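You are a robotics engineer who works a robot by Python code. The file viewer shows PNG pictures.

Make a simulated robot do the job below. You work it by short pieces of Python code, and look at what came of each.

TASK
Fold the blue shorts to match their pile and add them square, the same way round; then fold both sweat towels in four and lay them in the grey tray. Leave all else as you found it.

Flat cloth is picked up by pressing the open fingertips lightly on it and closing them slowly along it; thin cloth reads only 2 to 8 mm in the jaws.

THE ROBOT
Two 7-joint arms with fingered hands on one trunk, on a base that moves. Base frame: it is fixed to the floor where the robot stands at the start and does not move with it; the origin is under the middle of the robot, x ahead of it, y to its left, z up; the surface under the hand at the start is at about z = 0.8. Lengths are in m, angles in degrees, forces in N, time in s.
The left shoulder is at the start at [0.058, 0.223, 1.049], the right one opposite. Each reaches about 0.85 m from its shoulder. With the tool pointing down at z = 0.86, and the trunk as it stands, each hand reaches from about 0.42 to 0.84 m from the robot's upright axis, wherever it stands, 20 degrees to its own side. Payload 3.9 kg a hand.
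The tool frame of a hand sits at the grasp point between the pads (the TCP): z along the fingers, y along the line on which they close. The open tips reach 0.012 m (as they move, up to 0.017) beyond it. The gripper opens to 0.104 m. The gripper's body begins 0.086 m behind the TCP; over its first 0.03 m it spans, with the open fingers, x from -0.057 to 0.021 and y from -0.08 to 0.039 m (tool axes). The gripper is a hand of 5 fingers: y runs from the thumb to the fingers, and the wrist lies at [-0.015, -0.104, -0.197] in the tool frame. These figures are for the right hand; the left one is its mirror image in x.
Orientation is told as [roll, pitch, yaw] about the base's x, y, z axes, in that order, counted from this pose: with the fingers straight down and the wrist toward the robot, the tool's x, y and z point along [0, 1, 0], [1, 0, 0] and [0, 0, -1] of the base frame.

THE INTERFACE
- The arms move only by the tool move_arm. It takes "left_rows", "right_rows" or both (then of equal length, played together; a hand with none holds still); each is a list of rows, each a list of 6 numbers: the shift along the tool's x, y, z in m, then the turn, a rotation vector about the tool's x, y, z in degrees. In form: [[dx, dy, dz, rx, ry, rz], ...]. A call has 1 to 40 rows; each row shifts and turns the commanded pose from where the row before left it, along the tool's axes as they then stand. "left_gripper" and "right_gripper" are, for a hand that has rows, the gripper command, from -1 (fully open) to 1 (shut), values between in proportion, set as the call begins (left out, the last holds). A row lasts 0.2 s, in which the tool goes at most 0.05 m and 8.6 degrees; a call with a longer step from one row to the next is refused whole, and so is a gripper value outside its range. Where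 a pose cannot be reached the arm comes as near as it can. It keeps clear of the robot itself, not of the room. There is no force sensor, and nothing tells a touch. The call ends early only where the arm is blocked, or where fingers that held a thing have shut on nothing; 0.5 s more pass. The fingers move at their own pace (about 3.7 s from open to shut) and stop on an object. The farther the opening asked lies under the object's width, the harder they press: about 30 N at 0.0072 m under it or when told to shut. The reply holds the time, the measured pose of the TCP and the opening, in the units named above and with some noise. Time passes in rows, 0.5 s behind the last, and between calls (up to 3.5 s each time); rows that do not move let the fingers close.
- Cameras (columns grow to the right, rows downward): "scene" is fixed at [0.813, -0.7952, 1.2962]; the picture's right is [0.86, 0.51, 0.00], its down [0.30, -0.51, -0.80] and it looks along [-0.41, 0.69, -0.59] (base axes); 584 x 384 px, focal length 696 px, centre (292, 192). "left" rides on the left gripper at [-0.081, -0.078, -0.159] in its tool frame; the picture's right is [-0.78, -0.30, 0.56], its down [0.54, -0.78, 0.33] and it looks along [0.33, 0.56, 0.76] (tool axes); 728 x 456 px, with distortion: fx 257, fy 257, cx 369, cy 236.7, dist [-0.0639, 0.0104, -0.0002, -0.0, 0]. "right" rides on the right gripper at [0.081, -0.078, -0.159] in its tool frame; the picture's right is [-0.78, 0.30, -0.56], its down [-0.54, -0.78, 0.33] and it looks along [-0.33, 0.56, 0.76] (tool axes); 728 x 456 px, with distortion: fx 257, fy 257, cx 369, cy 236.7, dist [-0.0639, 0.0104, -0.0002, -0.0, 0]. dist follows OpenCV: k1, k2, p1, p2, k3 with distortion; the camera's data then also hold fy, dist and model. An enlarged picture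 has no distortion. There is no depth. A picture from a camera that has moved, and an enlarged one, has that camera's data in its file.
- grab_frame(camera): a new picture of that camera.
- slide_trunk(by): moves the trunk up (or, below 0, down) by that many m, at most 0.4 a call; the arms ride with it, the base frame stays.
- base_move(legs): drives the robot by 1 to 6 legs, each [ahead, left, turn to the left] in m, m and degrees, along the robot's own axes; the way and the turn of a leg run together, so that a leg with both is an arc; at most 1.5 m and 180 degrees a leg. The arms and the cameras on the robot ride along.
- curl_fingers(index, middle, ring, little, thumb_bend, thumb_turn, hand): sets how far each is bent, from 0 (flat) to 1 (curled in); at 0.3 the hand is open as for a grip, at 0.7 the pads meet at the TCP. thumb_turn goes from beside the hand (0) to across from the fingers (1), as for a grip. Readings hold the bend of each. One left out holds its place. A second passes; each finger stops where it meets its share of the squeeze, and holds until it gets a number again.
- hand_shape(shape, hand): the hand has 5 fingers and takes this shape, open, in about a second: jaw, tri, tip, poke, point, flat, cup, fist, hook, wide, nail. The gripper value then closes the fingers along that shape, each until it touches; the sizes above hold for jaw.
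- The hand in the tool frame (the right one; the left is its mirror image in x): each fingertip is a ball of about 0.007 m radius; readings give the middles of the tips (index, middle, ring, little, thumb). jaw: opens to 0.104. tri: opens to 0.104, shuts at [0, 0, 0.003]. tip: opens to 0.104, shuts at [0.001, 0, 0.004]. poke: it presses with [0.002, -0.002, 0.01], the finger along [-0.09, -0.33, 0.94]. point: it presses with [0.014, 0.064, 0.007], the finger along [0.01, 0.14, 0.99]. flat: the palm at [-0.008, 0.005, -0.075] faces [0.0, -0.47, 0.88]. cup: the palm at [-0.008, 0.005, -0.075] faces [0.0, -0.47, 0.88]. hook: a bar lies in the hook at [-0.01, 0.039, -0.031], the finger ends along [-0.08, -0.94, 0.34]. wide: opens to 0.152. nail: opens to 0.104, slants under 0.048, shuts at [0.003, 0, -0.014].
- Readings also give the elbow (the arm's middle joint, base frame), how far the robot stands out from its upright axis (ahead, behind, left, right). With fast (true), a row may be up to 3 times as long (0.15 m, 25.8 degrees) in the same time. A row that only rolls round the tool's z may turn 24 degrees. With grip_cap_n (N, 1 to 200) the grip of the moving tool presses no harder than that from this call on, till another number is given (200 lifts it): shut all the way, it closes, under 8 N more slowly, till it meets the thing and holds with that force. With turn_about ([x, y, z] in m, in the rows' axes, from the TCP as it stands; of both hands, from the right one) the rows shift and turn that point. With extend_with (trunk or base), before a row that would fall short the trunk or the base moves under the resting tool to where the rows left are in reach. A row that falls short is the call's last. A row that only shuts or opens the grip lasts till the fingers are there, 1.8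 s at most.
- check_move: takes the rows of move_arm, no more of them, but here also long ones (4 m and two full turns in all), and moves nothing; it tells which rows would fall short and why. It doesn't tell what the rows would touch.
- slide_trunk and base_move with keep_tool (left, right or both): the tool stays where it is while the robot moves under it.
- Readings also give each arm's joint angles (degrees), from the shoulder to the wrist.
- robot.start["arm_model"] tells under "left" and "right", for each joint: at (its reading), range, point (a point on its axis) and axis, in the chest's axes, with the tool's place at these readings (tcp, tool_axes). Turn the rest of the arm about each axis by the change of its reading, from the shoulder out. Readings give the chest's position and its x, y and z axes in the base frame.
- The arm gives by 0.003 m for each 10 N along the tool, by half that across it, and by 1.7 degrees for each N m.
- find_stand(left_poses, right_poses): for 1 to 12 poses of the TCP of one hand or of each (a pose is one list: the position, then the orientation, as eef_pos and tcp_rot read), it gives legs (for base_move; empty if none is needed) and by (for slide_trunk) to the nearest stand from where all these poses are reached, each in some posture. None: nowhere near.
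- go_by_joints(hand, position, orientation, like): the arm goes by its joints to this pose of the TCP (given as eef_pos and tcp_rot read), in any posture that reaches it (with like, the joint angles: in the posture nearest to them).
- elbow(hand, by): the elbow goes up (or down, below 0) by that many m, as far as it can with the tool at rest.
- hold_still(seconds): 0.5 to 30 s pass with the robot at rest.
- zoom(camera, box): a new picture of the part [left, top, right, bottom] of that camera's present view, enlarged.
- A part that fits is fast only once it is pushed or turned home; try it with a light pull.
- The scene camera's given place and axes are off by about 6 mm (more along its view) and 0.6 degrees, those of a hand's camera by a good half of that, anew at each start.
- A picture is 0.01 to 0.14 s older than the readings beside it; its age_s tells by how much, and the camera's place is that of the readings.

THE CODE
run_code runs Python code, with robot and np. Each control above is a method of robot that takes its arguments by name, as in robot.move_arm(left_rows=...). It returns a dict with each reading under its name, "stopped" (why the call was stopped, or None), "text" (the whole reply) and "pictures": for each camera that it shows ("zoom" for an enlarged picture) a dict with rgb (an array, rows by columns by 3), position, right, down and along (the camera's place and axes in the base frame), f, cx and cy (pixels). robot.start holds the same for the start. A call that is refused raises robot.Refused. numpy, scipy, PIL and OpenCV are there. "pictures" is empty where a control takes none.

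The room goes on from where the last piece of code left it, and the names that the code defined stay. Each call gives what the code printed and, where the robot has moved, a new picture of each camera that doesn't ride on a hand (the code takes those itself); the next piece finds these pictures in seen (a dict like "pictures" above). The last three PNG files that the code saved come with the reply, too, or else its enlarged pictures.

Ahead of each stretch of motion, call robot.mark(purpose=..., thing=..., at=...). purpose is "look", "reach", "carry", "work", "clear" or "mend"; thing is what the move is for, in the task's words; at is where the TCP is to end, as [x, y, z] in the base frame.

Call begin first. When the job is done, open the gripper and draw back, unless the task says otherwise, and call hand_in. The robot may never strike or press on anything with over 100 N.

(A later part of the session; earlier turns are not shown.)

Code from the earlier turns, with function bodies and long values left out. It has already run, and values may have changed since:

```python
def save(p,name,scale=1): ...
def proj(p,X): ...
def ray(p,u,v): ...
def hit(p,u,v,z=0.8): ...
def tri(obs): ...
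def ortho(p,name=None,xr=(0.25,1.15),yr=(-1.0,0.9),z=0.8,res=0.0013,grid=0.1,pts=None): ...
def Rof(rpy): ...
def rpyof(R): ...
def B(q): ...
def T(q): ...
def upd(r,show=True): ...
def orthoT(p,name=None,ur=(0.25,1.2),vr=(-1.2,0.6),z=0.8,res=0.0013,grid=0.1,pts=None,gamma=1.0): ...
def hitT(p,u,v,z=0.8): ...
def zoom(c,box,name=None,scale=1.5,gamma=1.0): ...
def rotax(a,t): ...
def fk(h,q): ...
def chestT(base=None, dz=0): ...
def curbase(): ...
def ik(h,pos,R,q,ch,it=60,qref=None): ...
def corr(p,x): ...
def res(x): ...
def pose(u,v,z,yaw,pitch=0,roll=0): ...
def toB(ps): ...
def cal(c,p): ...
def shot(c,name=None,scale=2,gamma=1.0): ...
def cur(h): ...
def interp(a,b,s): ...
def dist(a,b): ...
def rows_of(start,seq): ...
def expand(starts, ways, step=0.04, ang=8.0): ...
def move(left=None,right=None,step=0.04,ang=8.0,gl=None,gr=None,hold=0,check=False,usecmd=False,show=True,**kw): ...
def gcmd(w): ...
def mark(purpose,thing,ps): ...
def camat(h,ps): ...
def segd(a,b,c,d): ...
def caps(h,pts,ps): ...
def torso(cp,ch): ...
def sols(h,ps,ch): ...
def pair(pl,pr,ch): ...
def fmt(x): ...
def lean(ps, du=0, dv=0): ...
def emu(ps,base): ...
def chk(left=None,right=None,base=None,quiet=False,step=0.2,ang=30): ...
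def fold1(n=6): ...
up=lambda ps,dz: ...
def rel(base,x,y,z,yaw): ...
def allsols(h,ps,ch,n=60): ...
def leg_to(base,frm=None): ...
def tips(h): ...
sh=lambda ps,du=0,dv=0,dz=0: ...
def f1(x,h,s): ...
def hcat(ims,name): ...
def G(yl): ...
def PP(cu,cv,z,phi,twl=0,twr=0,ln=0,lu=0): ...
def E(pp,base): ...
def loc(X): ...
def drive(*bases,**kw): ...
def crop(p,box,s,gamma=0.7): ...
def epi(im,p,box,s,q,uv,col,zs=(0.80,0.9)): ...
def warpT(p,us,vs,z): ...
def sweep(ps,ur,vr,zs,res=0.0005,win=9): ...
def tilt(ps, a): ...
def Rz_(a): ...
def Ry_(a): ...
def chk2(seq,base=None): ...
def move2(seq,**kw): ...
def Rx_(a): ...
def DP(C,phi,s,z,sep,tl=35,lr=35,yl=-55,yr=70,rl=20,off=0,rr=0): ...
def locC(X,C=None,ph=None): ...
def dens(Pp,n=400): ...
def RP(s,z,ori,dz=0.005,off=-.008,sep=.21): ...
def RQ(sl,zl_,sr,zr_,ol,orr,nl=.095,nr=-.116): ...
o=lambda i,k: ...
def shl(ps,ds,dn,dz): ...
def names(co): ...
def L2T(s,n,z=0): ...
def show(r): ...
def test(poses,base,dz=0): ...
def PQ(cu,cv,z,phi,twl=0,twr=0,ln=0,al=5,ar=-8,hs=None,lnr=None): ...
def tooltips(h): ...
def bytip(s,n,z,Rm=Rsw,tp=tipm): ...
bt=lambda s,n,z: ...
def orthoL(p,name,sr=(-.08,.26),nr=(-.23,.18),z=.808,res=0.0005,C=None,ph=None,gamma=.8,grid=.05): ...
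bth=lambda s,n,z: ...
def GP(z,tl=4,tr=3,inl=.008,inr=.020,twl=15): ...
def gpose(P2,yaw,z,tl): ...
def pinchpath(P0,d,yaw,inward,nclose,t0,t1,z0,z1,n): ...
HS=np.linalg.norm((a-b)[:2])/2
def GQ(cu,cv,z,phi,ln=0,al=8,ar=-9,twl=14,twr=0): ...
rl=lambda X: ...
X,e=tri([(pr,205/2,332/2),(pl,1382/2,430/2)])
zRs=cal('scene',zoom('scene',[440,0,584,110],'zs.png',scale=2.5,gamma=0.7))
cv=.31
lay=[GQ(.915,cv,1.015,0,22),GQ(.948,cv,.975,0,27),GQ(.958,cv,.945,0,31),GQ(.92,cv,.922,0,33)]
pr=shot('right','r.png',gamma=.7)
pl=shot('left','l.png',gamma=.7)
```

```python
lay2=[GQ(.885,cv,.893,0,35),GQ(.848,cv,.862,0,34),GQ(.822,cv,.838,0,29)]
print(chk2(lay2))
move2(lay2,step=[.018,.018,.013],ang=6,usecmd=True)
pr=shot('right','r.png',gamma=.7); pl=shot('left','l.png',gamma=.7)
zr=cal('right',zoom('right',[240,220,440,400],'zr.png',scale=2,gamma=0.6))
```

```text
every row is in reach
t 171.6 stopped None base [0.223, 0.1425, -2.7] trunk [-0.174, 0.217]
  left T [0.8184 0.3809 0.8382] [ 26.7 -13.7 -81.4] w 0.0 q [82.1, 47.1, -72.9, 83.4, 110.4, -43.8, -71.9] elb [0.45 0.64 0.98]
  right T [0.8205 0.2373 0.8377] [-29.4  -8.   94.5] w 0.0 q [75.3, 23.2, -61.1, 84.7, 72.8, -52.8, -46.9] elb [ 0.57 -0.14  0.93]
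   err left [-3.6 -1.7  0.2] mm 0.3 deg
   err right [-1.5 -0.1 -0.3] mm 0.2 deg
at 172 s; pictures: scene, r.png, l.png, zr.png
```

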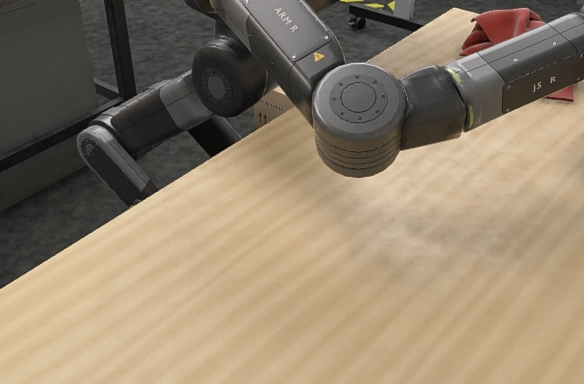

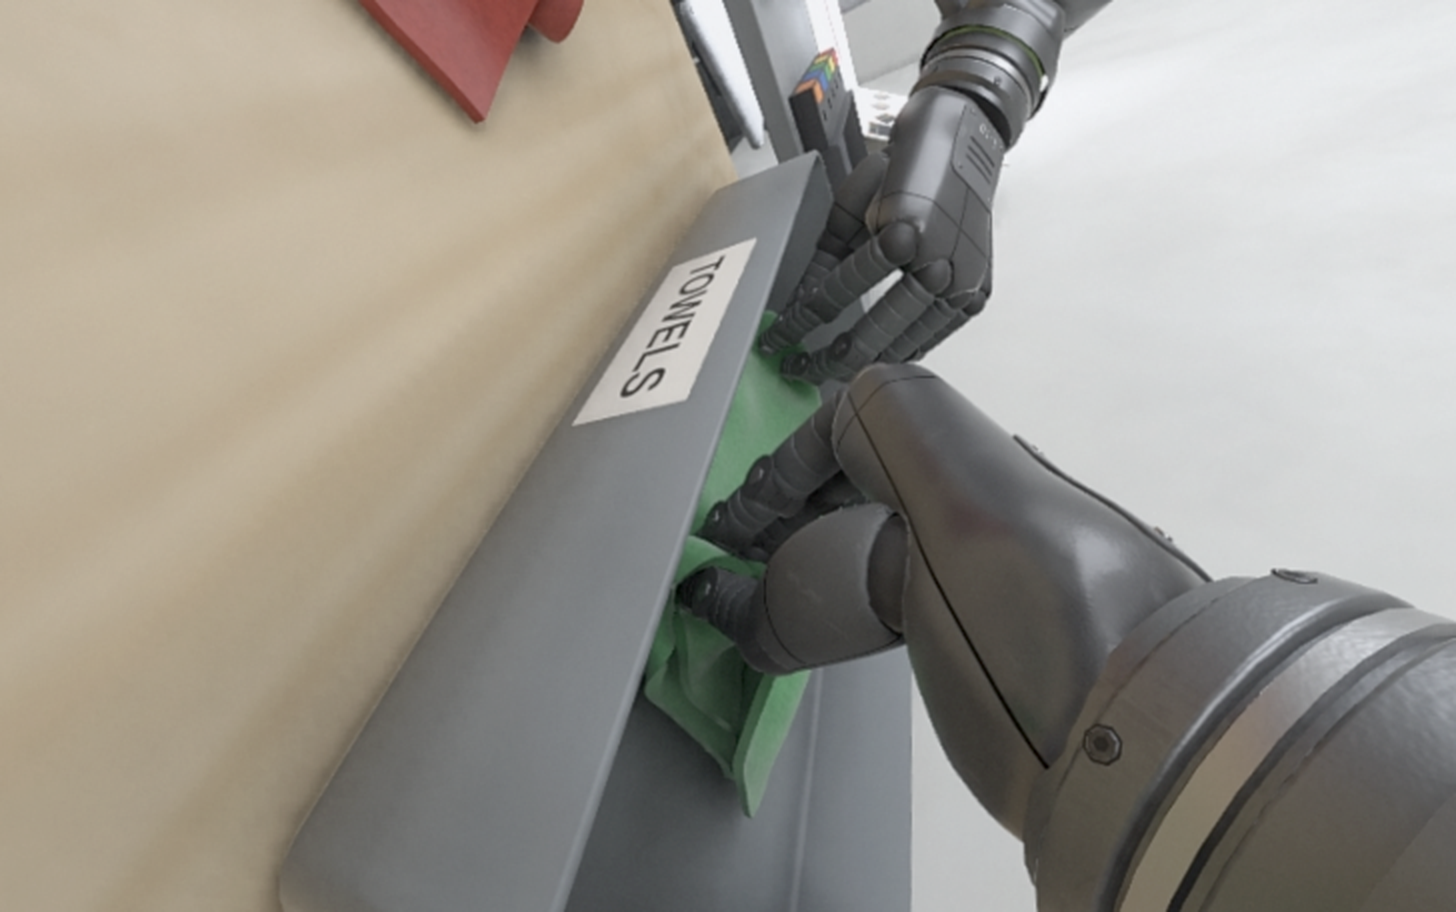

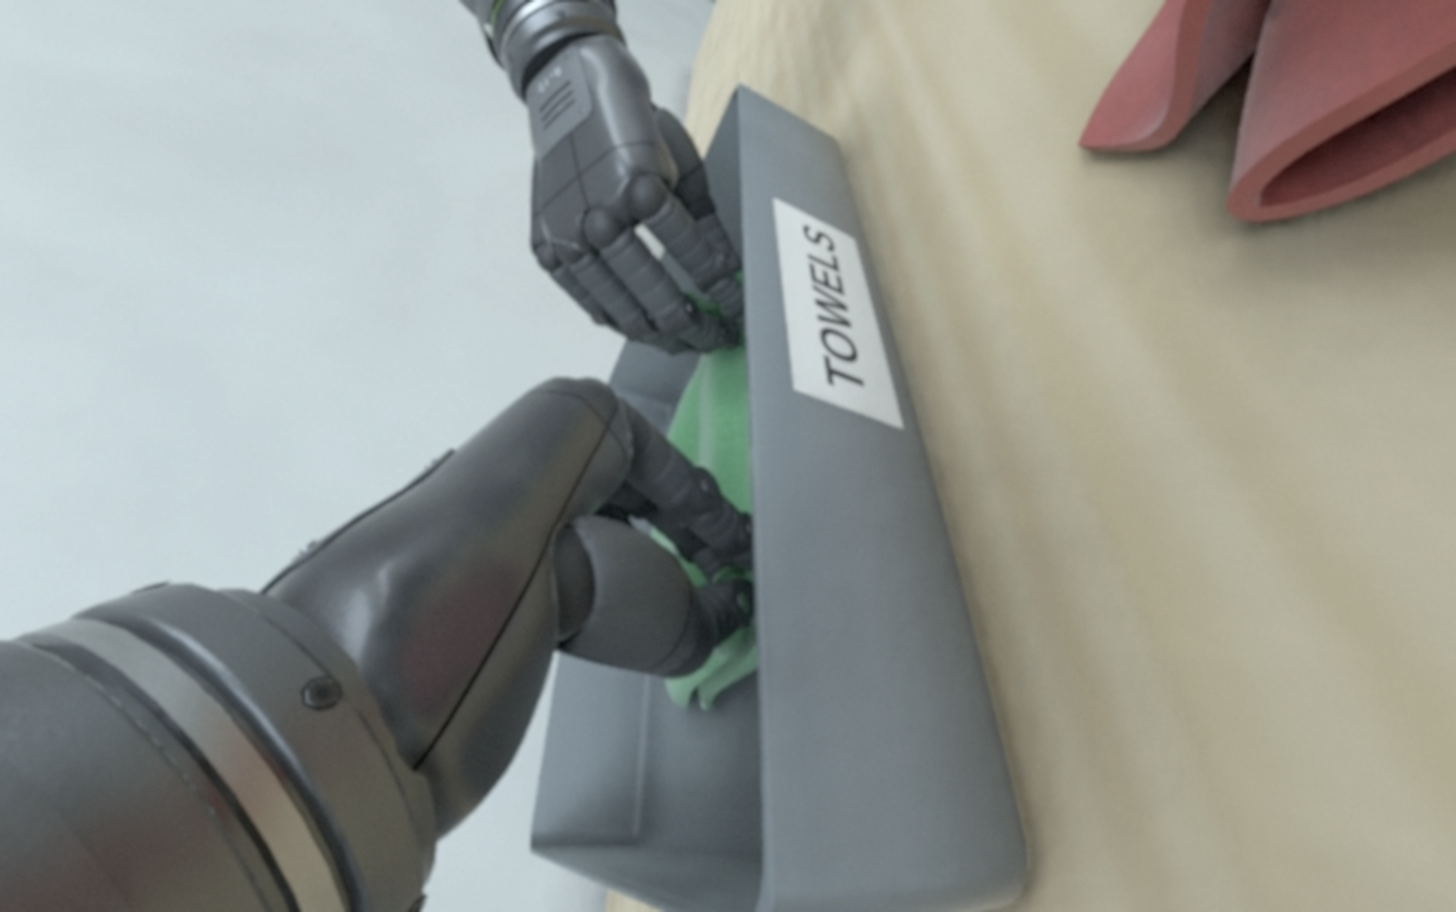

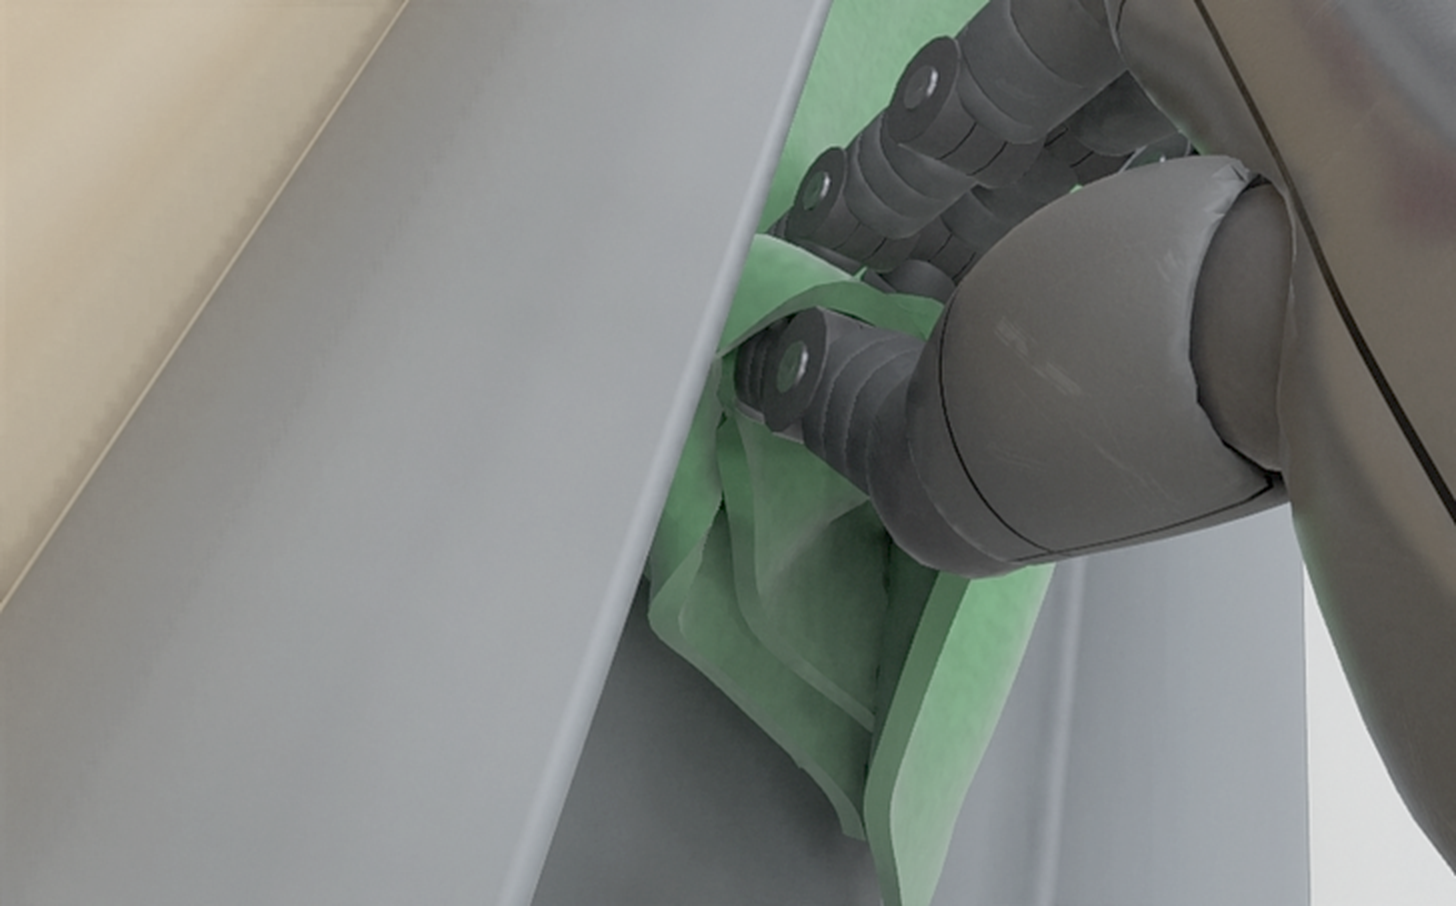

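```python
def GW(cu,cv,z,hs,ln,al=8,ar=-9,twl=14,twr=0): return PQ(cu,cv,z,0,twl,twr,ln,al,ar,hs=hs)
rel1=[GW(.822,cv,.845,HS+.016,28)]
rel2=[GW(.815,cv,.885,HS+.026,22),GW(.82,cv-.01,.985,HS+.04,10,twl=25,twr=-10)]
print(chk2(rel1+rel2))
mark('clear','green sweat towel',rel2[-1][1])
move2(rel1,step=.0032,gl=gcmd(.036),gr=gcmd(.036),usecmd=True)
move2(rel2,step=[.018,.035],usecmd=True)
pr=shot('right','r.png',gamma=.7); pl=shot('left','l.png',gamma=.7)
```

```text
every row is in reach
t 173.0 stopped None base [0.223, 0.1425, -2.7] trunk [-0.174, 0.217]
  left T [0.8183 0.3969 0.8448] [ 25.8 -13.6 -81.2] w 0.0372 q [82.4, 48.0, -71.5, 81.8, 112.2, -46.8, -73.5] elb [0.44 0.65 0.99]
  right T [0.8213 0.2207 0.8451] [-28.6  -8.   94.3] w 0.0365 q [75.6, 25.2, -60.0, 85.5, 75.2, -54.3, -48.1] elb [ 0.57 -0.15  0.94]
   err left [-3.7 -1.7 -0.2] mm 0.2 deg
   err right [-0.7 -0.6  0.1] mm 0.3 deg
t 174.8 stopped None base [0.223, 0.1425, -2.7] trunk [-0.174, 0.217]
  left T [0.8176 0.4106 0.9845] [  5.4 -11.6 -66.4] w 0.037 q [103.3, 42.0, -74.7, 68.0, 116.8, -69.0, -48.0] elb [0.48 0.62 1.07]
  right T [0.8187 0.1868 0.9846] [ -8.4 -10.5  81.3] w 0.0365 q [91.9, 23.9, -54.0, 75.0, 90.4, -74.0, -32.2] elb [ 0.59 -0.14  1.02]
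   err left [-2.4 -2.  -0.5] mm 0.5 deg
   err right [-1.3 -0.6 -0.4] mm 0.3 deg
at 175 s; pictures: scene, r.png, l.png
```

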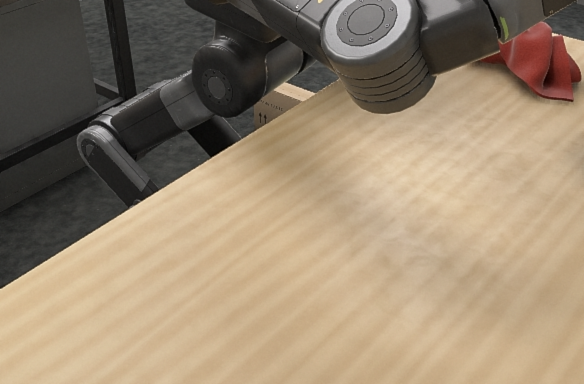

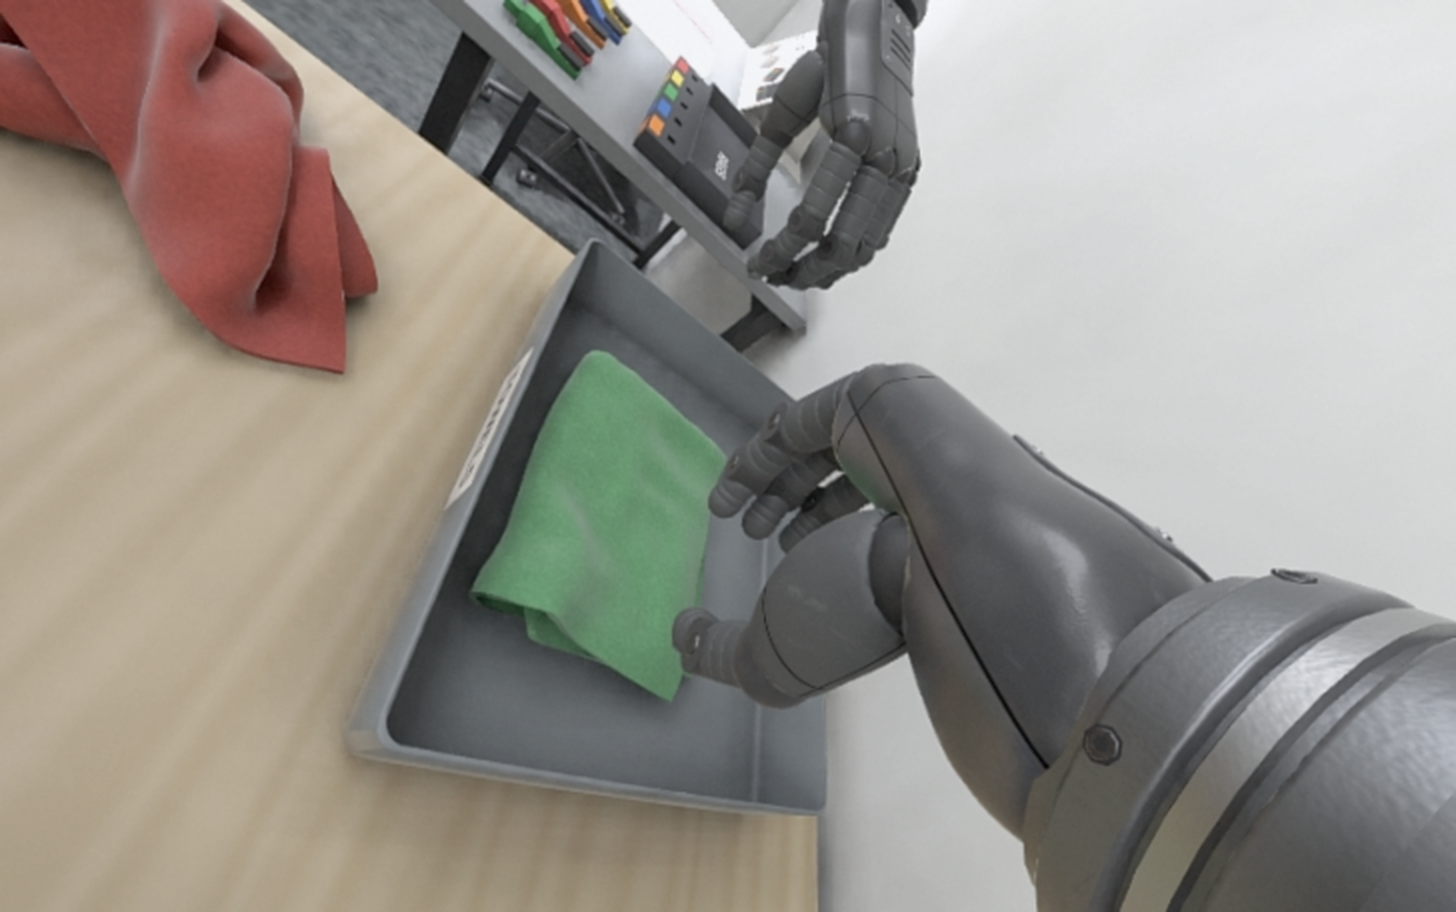

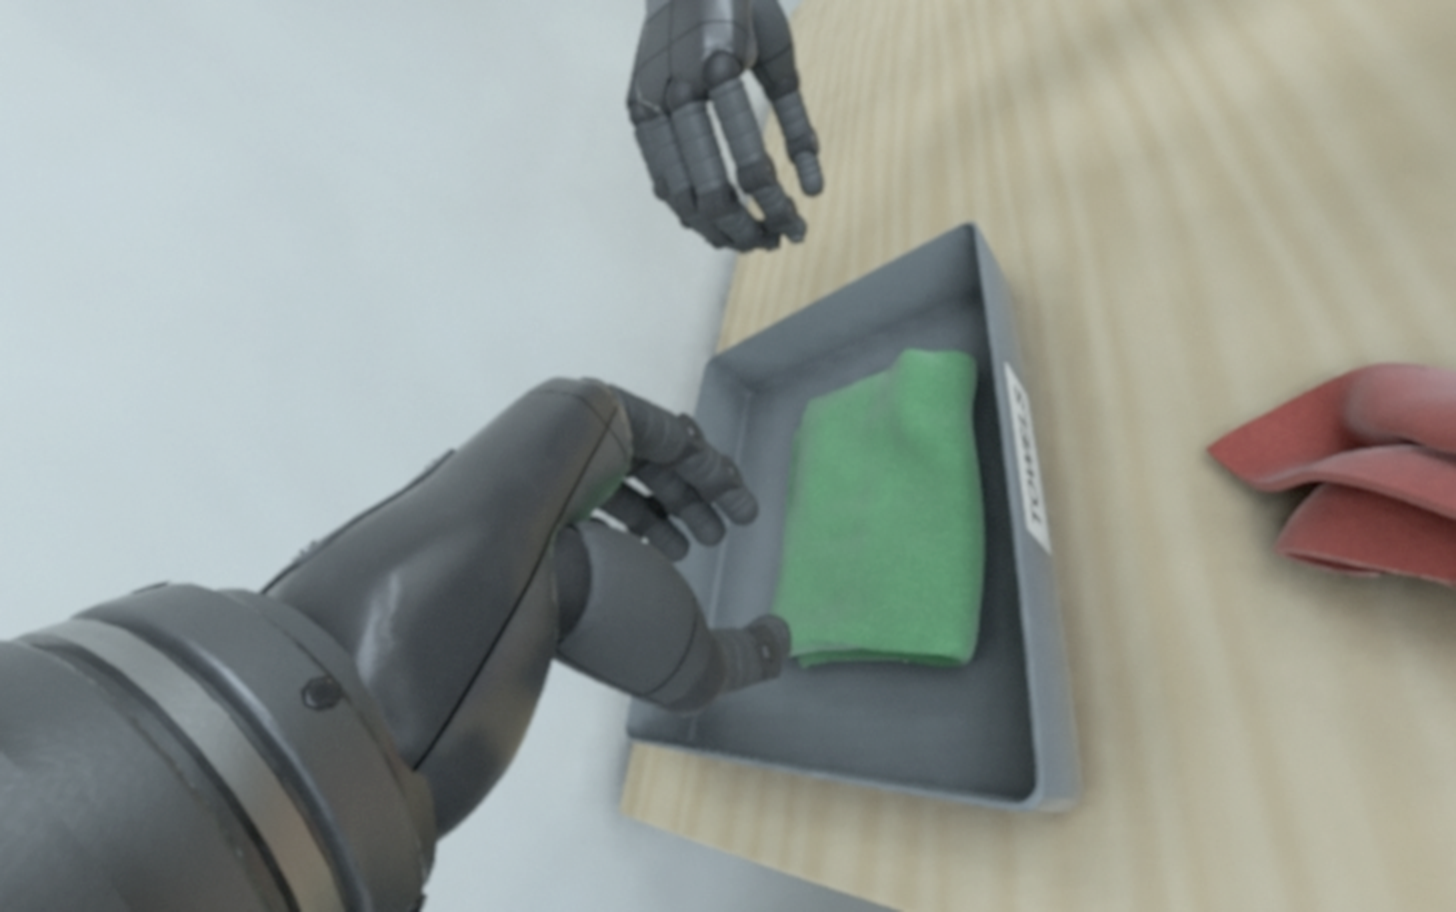

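```python
zr=cal('right',zoom('right',[220,270,370,365],'zr.png',scale=2,gamma=0.55))
zl=cal('left',zoom('left',[370,160,510,345],None))
orthoT(zl,'o1.png',(.74,1.04),(.11,.49),z=.822,res=.0005,grid=.05,gamma=.6)
orthoT(pr,'o2.png',(.74,1.04),(.11,.49),z=.822,res=.0005,grid=.05,gamma=.6)
prG,plG=pr,pl
```

```text
at 175 s; pictures: zr.png, o1.png, o2.png
```

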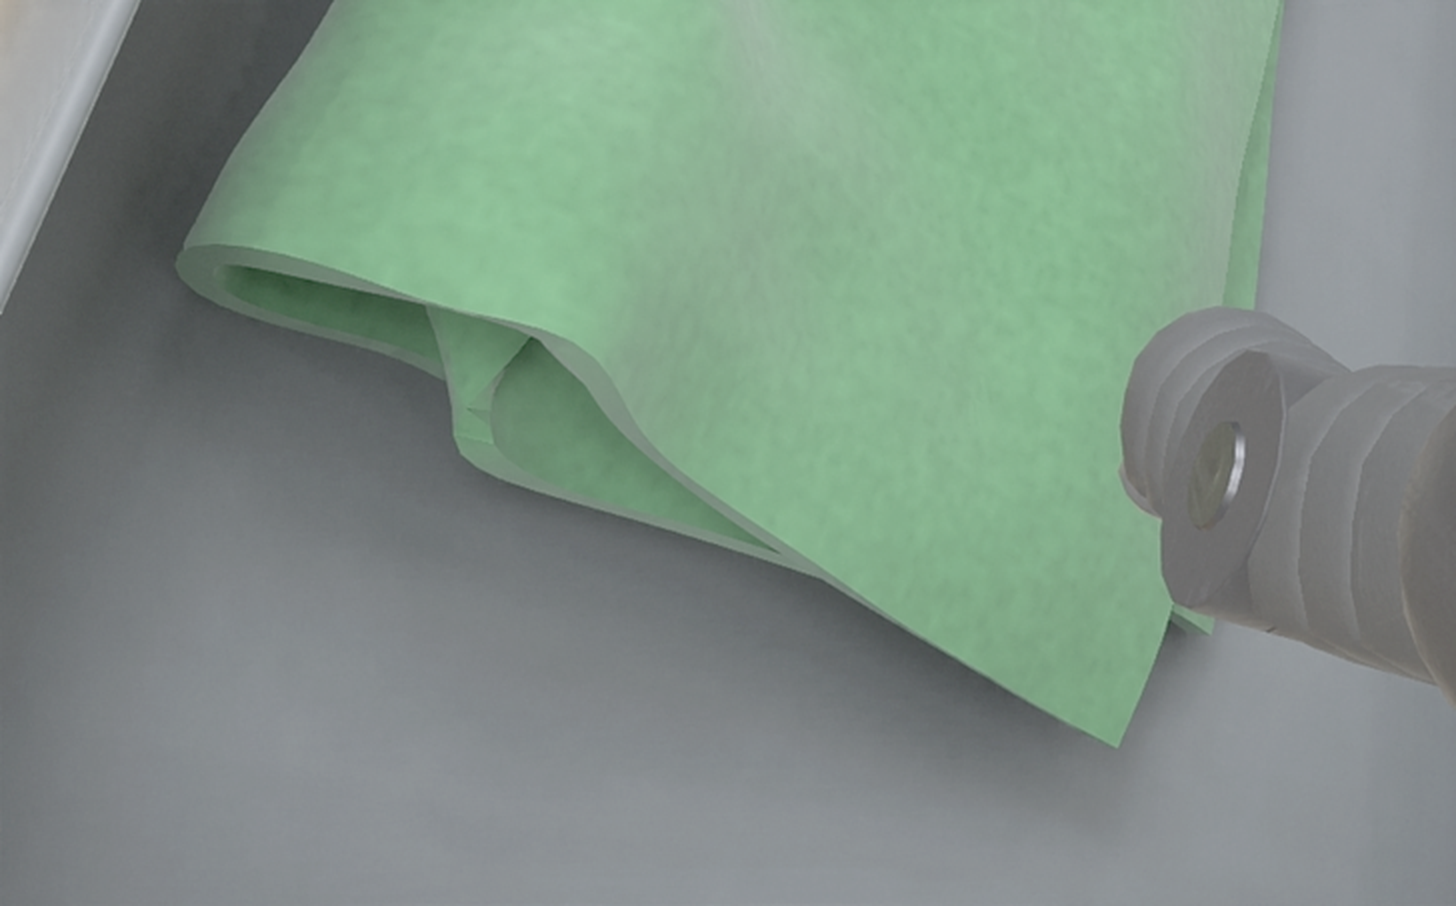

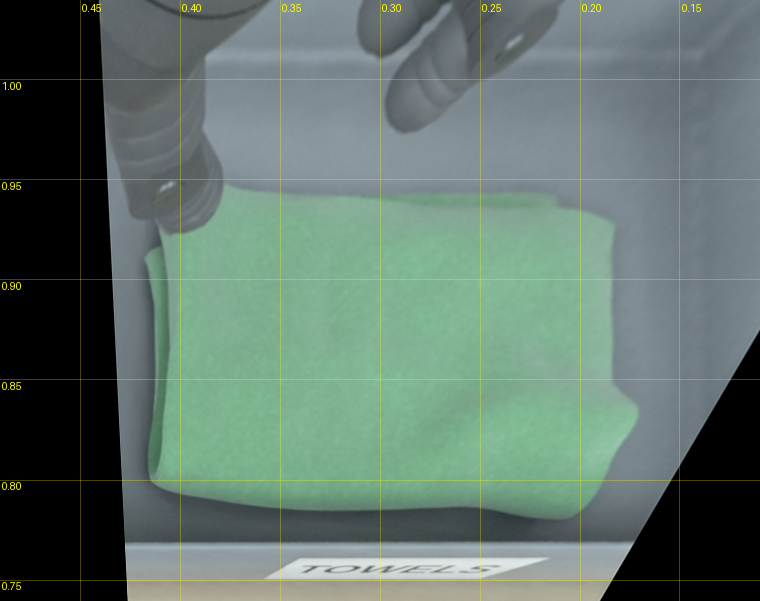

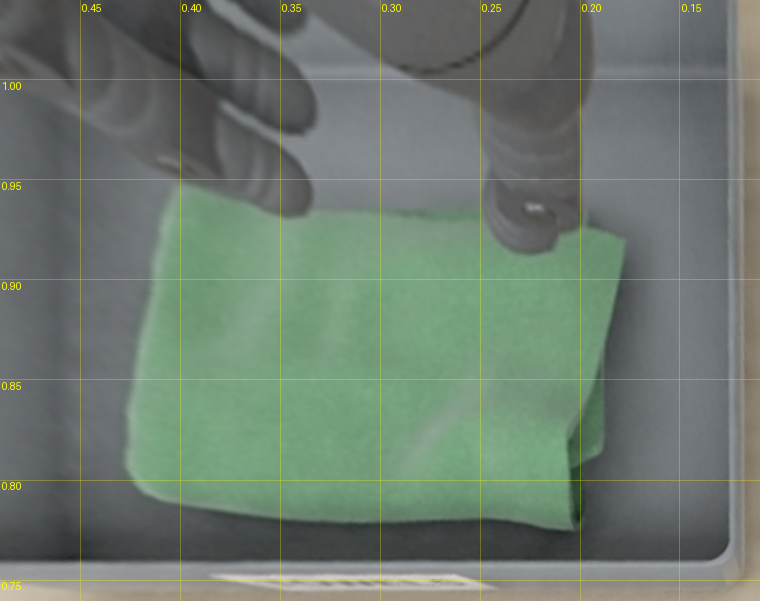

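```python
orthoT(prG,'o1.png',(.40,.74),(.24,.50),z=.82,res=.0004,grid=.05,gamma=.6)
for nm,obs in [('R1',[(prG,345/2,373/2),(plG,1208/2,450/2),(zRs,1365/2.5,885/2.5)])]:
    X,e=tri(obs); print(nm,T(X).round(3),e)
for base in [(0.14,-0.02,45),(0.12,-0.05,45),(0.15,0.0,40),(0.1,0.0,35),(0.15,-0.08,50)]:
    for yl in (10,30):
        l=tilt(pose(.452,.425,.838,yl),30); r=tilt(pose(.648,.308,.813,103),5)
        print(base,yl,show(pair(l,r,chestT(base))))
```

```text
R1 [0.671 0.305 0.803] [array([3. , 0.3]), array([ 0.7, -0.6]), array([-5.4,  0.9])]
(0.14, -0.02, 45) 10 (np.float64(0.171), [86, 56, -93, 122, 16, -35, 68], [73, 39, -58, 87, 82, -63, -20])
(0.14, -0.02, 45) 30 (np.float64(0.17), [91, 47, -100, 127, 7, -65, 89], [73, 39, -58, 87, 82, -63, -20])
(0.12, -0.05, 45) 10 (np.float64(0.171), [87, 54, -92, 114, 22, -30, 63], [76, 33, -58, 77, 83, -63, -25])
(0.12, -0.05, 45) 30 (np.float64(0.17), [90, 46, -97, 120, 9, -59, 86], [76, 33, -58, 77, 83, -63, -25])
(0.15, 0.0, 40) 10 (np.float64(0.171), [86, 63, -94, 130, 10, -39, 75], [74, 35, -60, 88, 82, -63, -20])
(0.15, 0.0, 40) 30 (np.float64(0.17), [92, 53, -103, 135, 4, -72, 93], [74, 35, -60, 88, 82, -63, -20])
(0.1, 0.0, 35) 10 (np.float64(0.171), [87, 62, -94, 126, 11, -42, 77], [78, 25, -60, 70, 86, -66, -34])
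(0.1, 0.0, 35) 30 (np.float64(0.17), [93, 51, -102, 130, 6, -73, 94], [78, 25, -60, 70, 86, -66, -34])
(0.15, -0.08, 50) 10 (np.float64(0.171), [89, 52, -93, 109, 31, -23, 54], [75, 37, -59, 83, 80, -62, -17])
(0.15, -0.08, 50) 30 (np.float64(0.17), [89, 47, -95, 117, 11, -52, 82], [75, 37, -59, 83, 80, -62, -17])
at 175 s; pictures: o1.png
```

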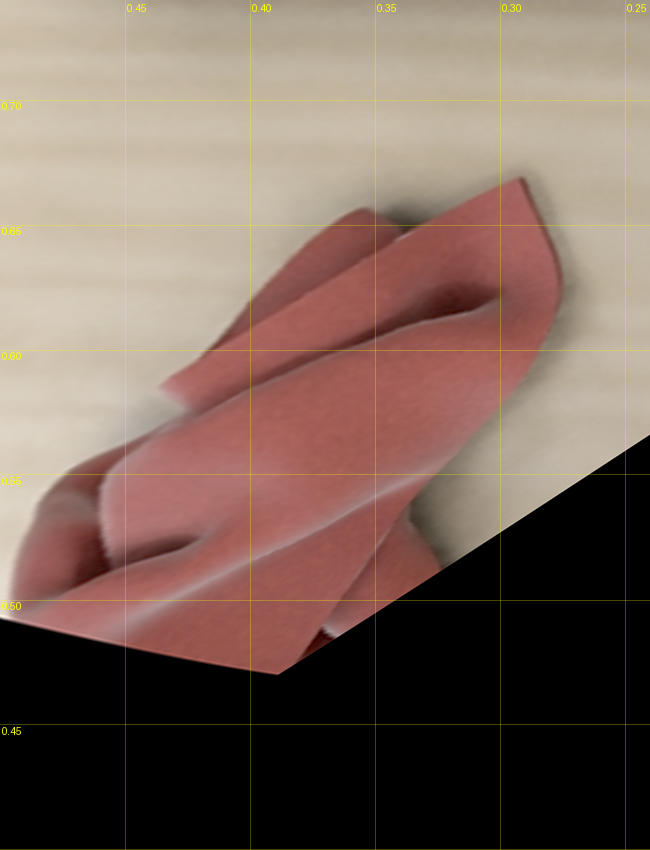

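```python
BR=(0.13,-0.07,48)
hvR=(tilt(pose(.42,.405,.93,20),26),tilt(pose(.645,.295,.92,105),5)); he=E(hvR,BR)
print(he[0][0],he[1][0])
t=chk2([he]); print(t)
if t.startswith('every'):
    mark('reach','red sweat towel: two corners',hvR[1])
    move2([he],step=.03,ang=8,gl=gcmd(.036),gr=gcmd(.036),usecmd=True)
    drive(BR)
    pl=shot('left','l.png',gamma=.7); pr=shot('right','r.png',gamma=.7); ps=shot('scene')
```

```text
[0.73793802 0.32070751 0.93      ] [0.82747278 0.08680897 0.92      ]
every row is in reach
t 176.6 stopped None base [0.223, 0.1425, -2.7] trunk [-0.174, 0.217]
  left T [0.7349 0.3185 0.9305] [ -0.4 -26.  -23. ] w 0.037 q [96.8, 54.0, -83.9, 123.6, 41.0, -50.6, 58.9] elb [0.43 0.67 1.04]
  right T [0.8259 0.0857 0.9195] [-0.1 -5.1 61.9] w 0.0365 q [86.1, 36.6, -56.3, 80.9, 87.3, -72.6, -18.4] elb [ 0.56 -0.21  1.  ]
   err left [-3.  -2.2  0.5] mm 0.4 deg
   err right [-1.6 -1.1 -0.5] mm 0.2 deg
t 179.1 stopped None base [0.117, -0.0862, 40.1] trunk [-0.174, 0.217]
  left T [0.4177 0.4029 0.9296] [ -0.4 -25.9  19.9] w 0.037 q [96.9, 53.9, -83.9, 123.3, 41.2, -50.4, 58.6] elb [-0.05  0.45  1.04]
  right T [0.6429 0.2941 0.9183] [  0.   -5.  104.9] w 0.0365 q [86.1, 36.5, -56.4, 80.7, 87.3, -72.6, -18.7] elb [ 0.65 -0.1   1.  ]
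base T [ 0.127 -0.07  47.8  ]
at 179 s; pictures: scene, l.png, r.png
```

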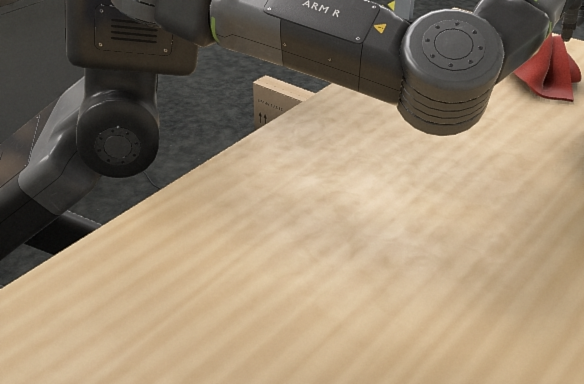

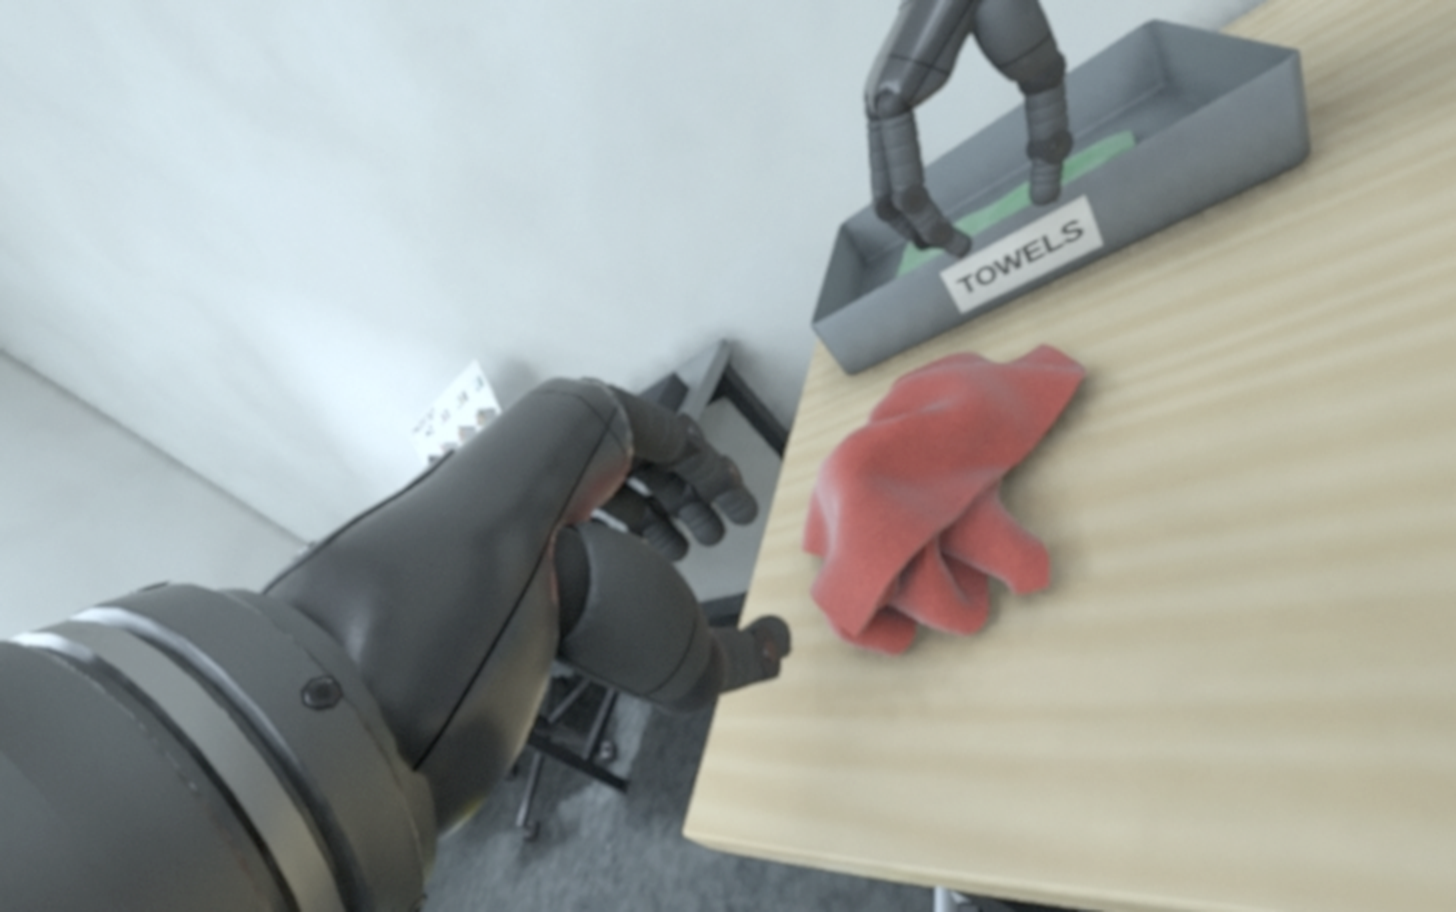

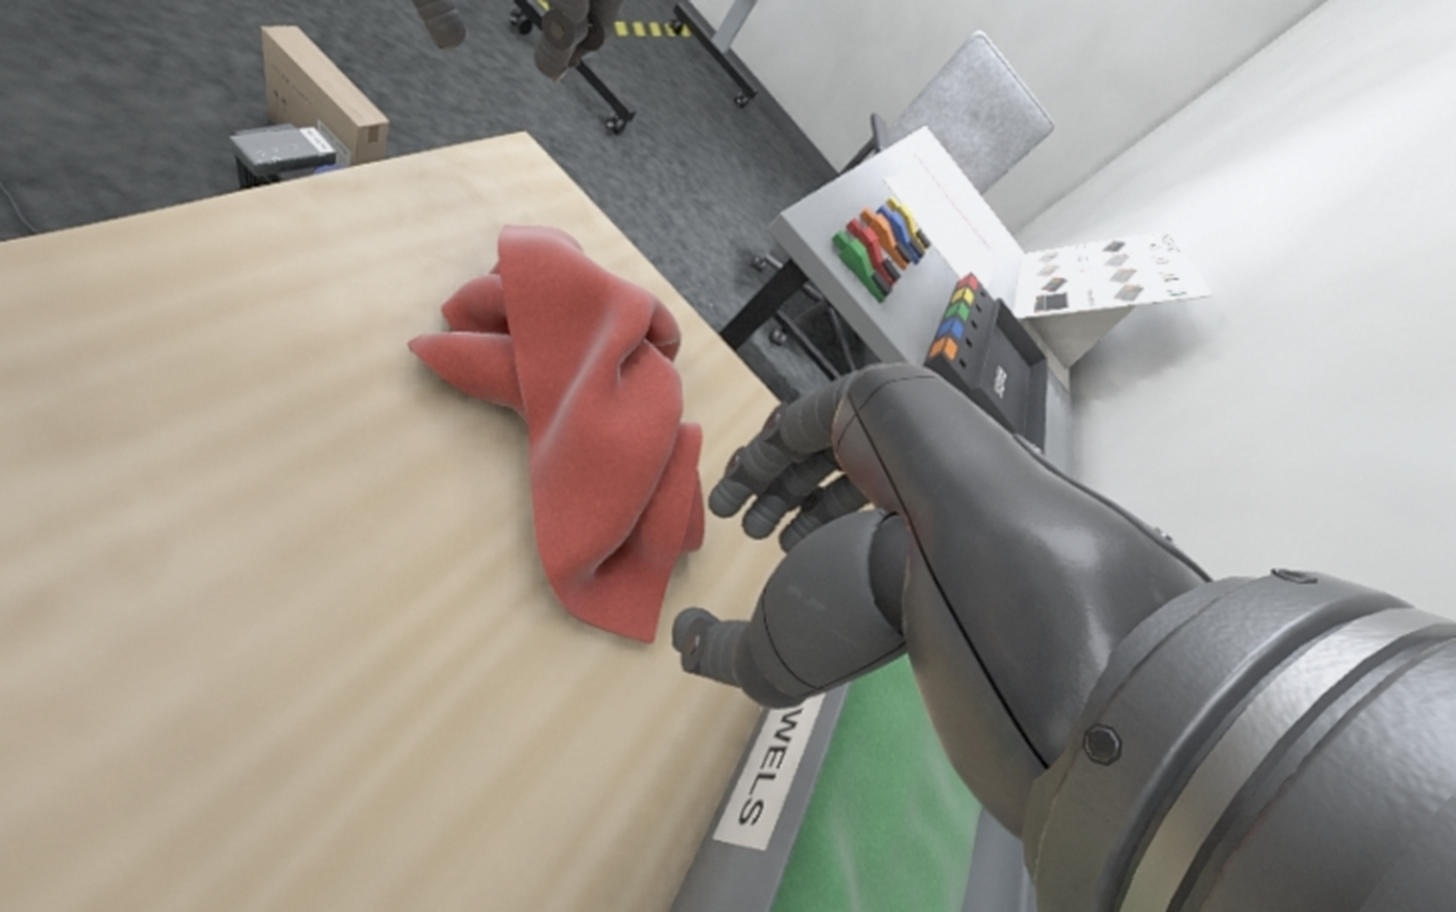

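```python
zl=cal('left',zoom('left',[390,245,510,335],'zl.png',scale=2,gamma=0.6))
zr=cal('right',zoom('right',[255,215,375,335],'zr.png',scale=2,gamma=0.6))
zr2=cal('right',zoom('right',[195,100,315,190],'zr2.png',scale=2,gamma=0.6))
```

```text
at 179 s; pictures: zl.png, zr.png, zr2.png
```

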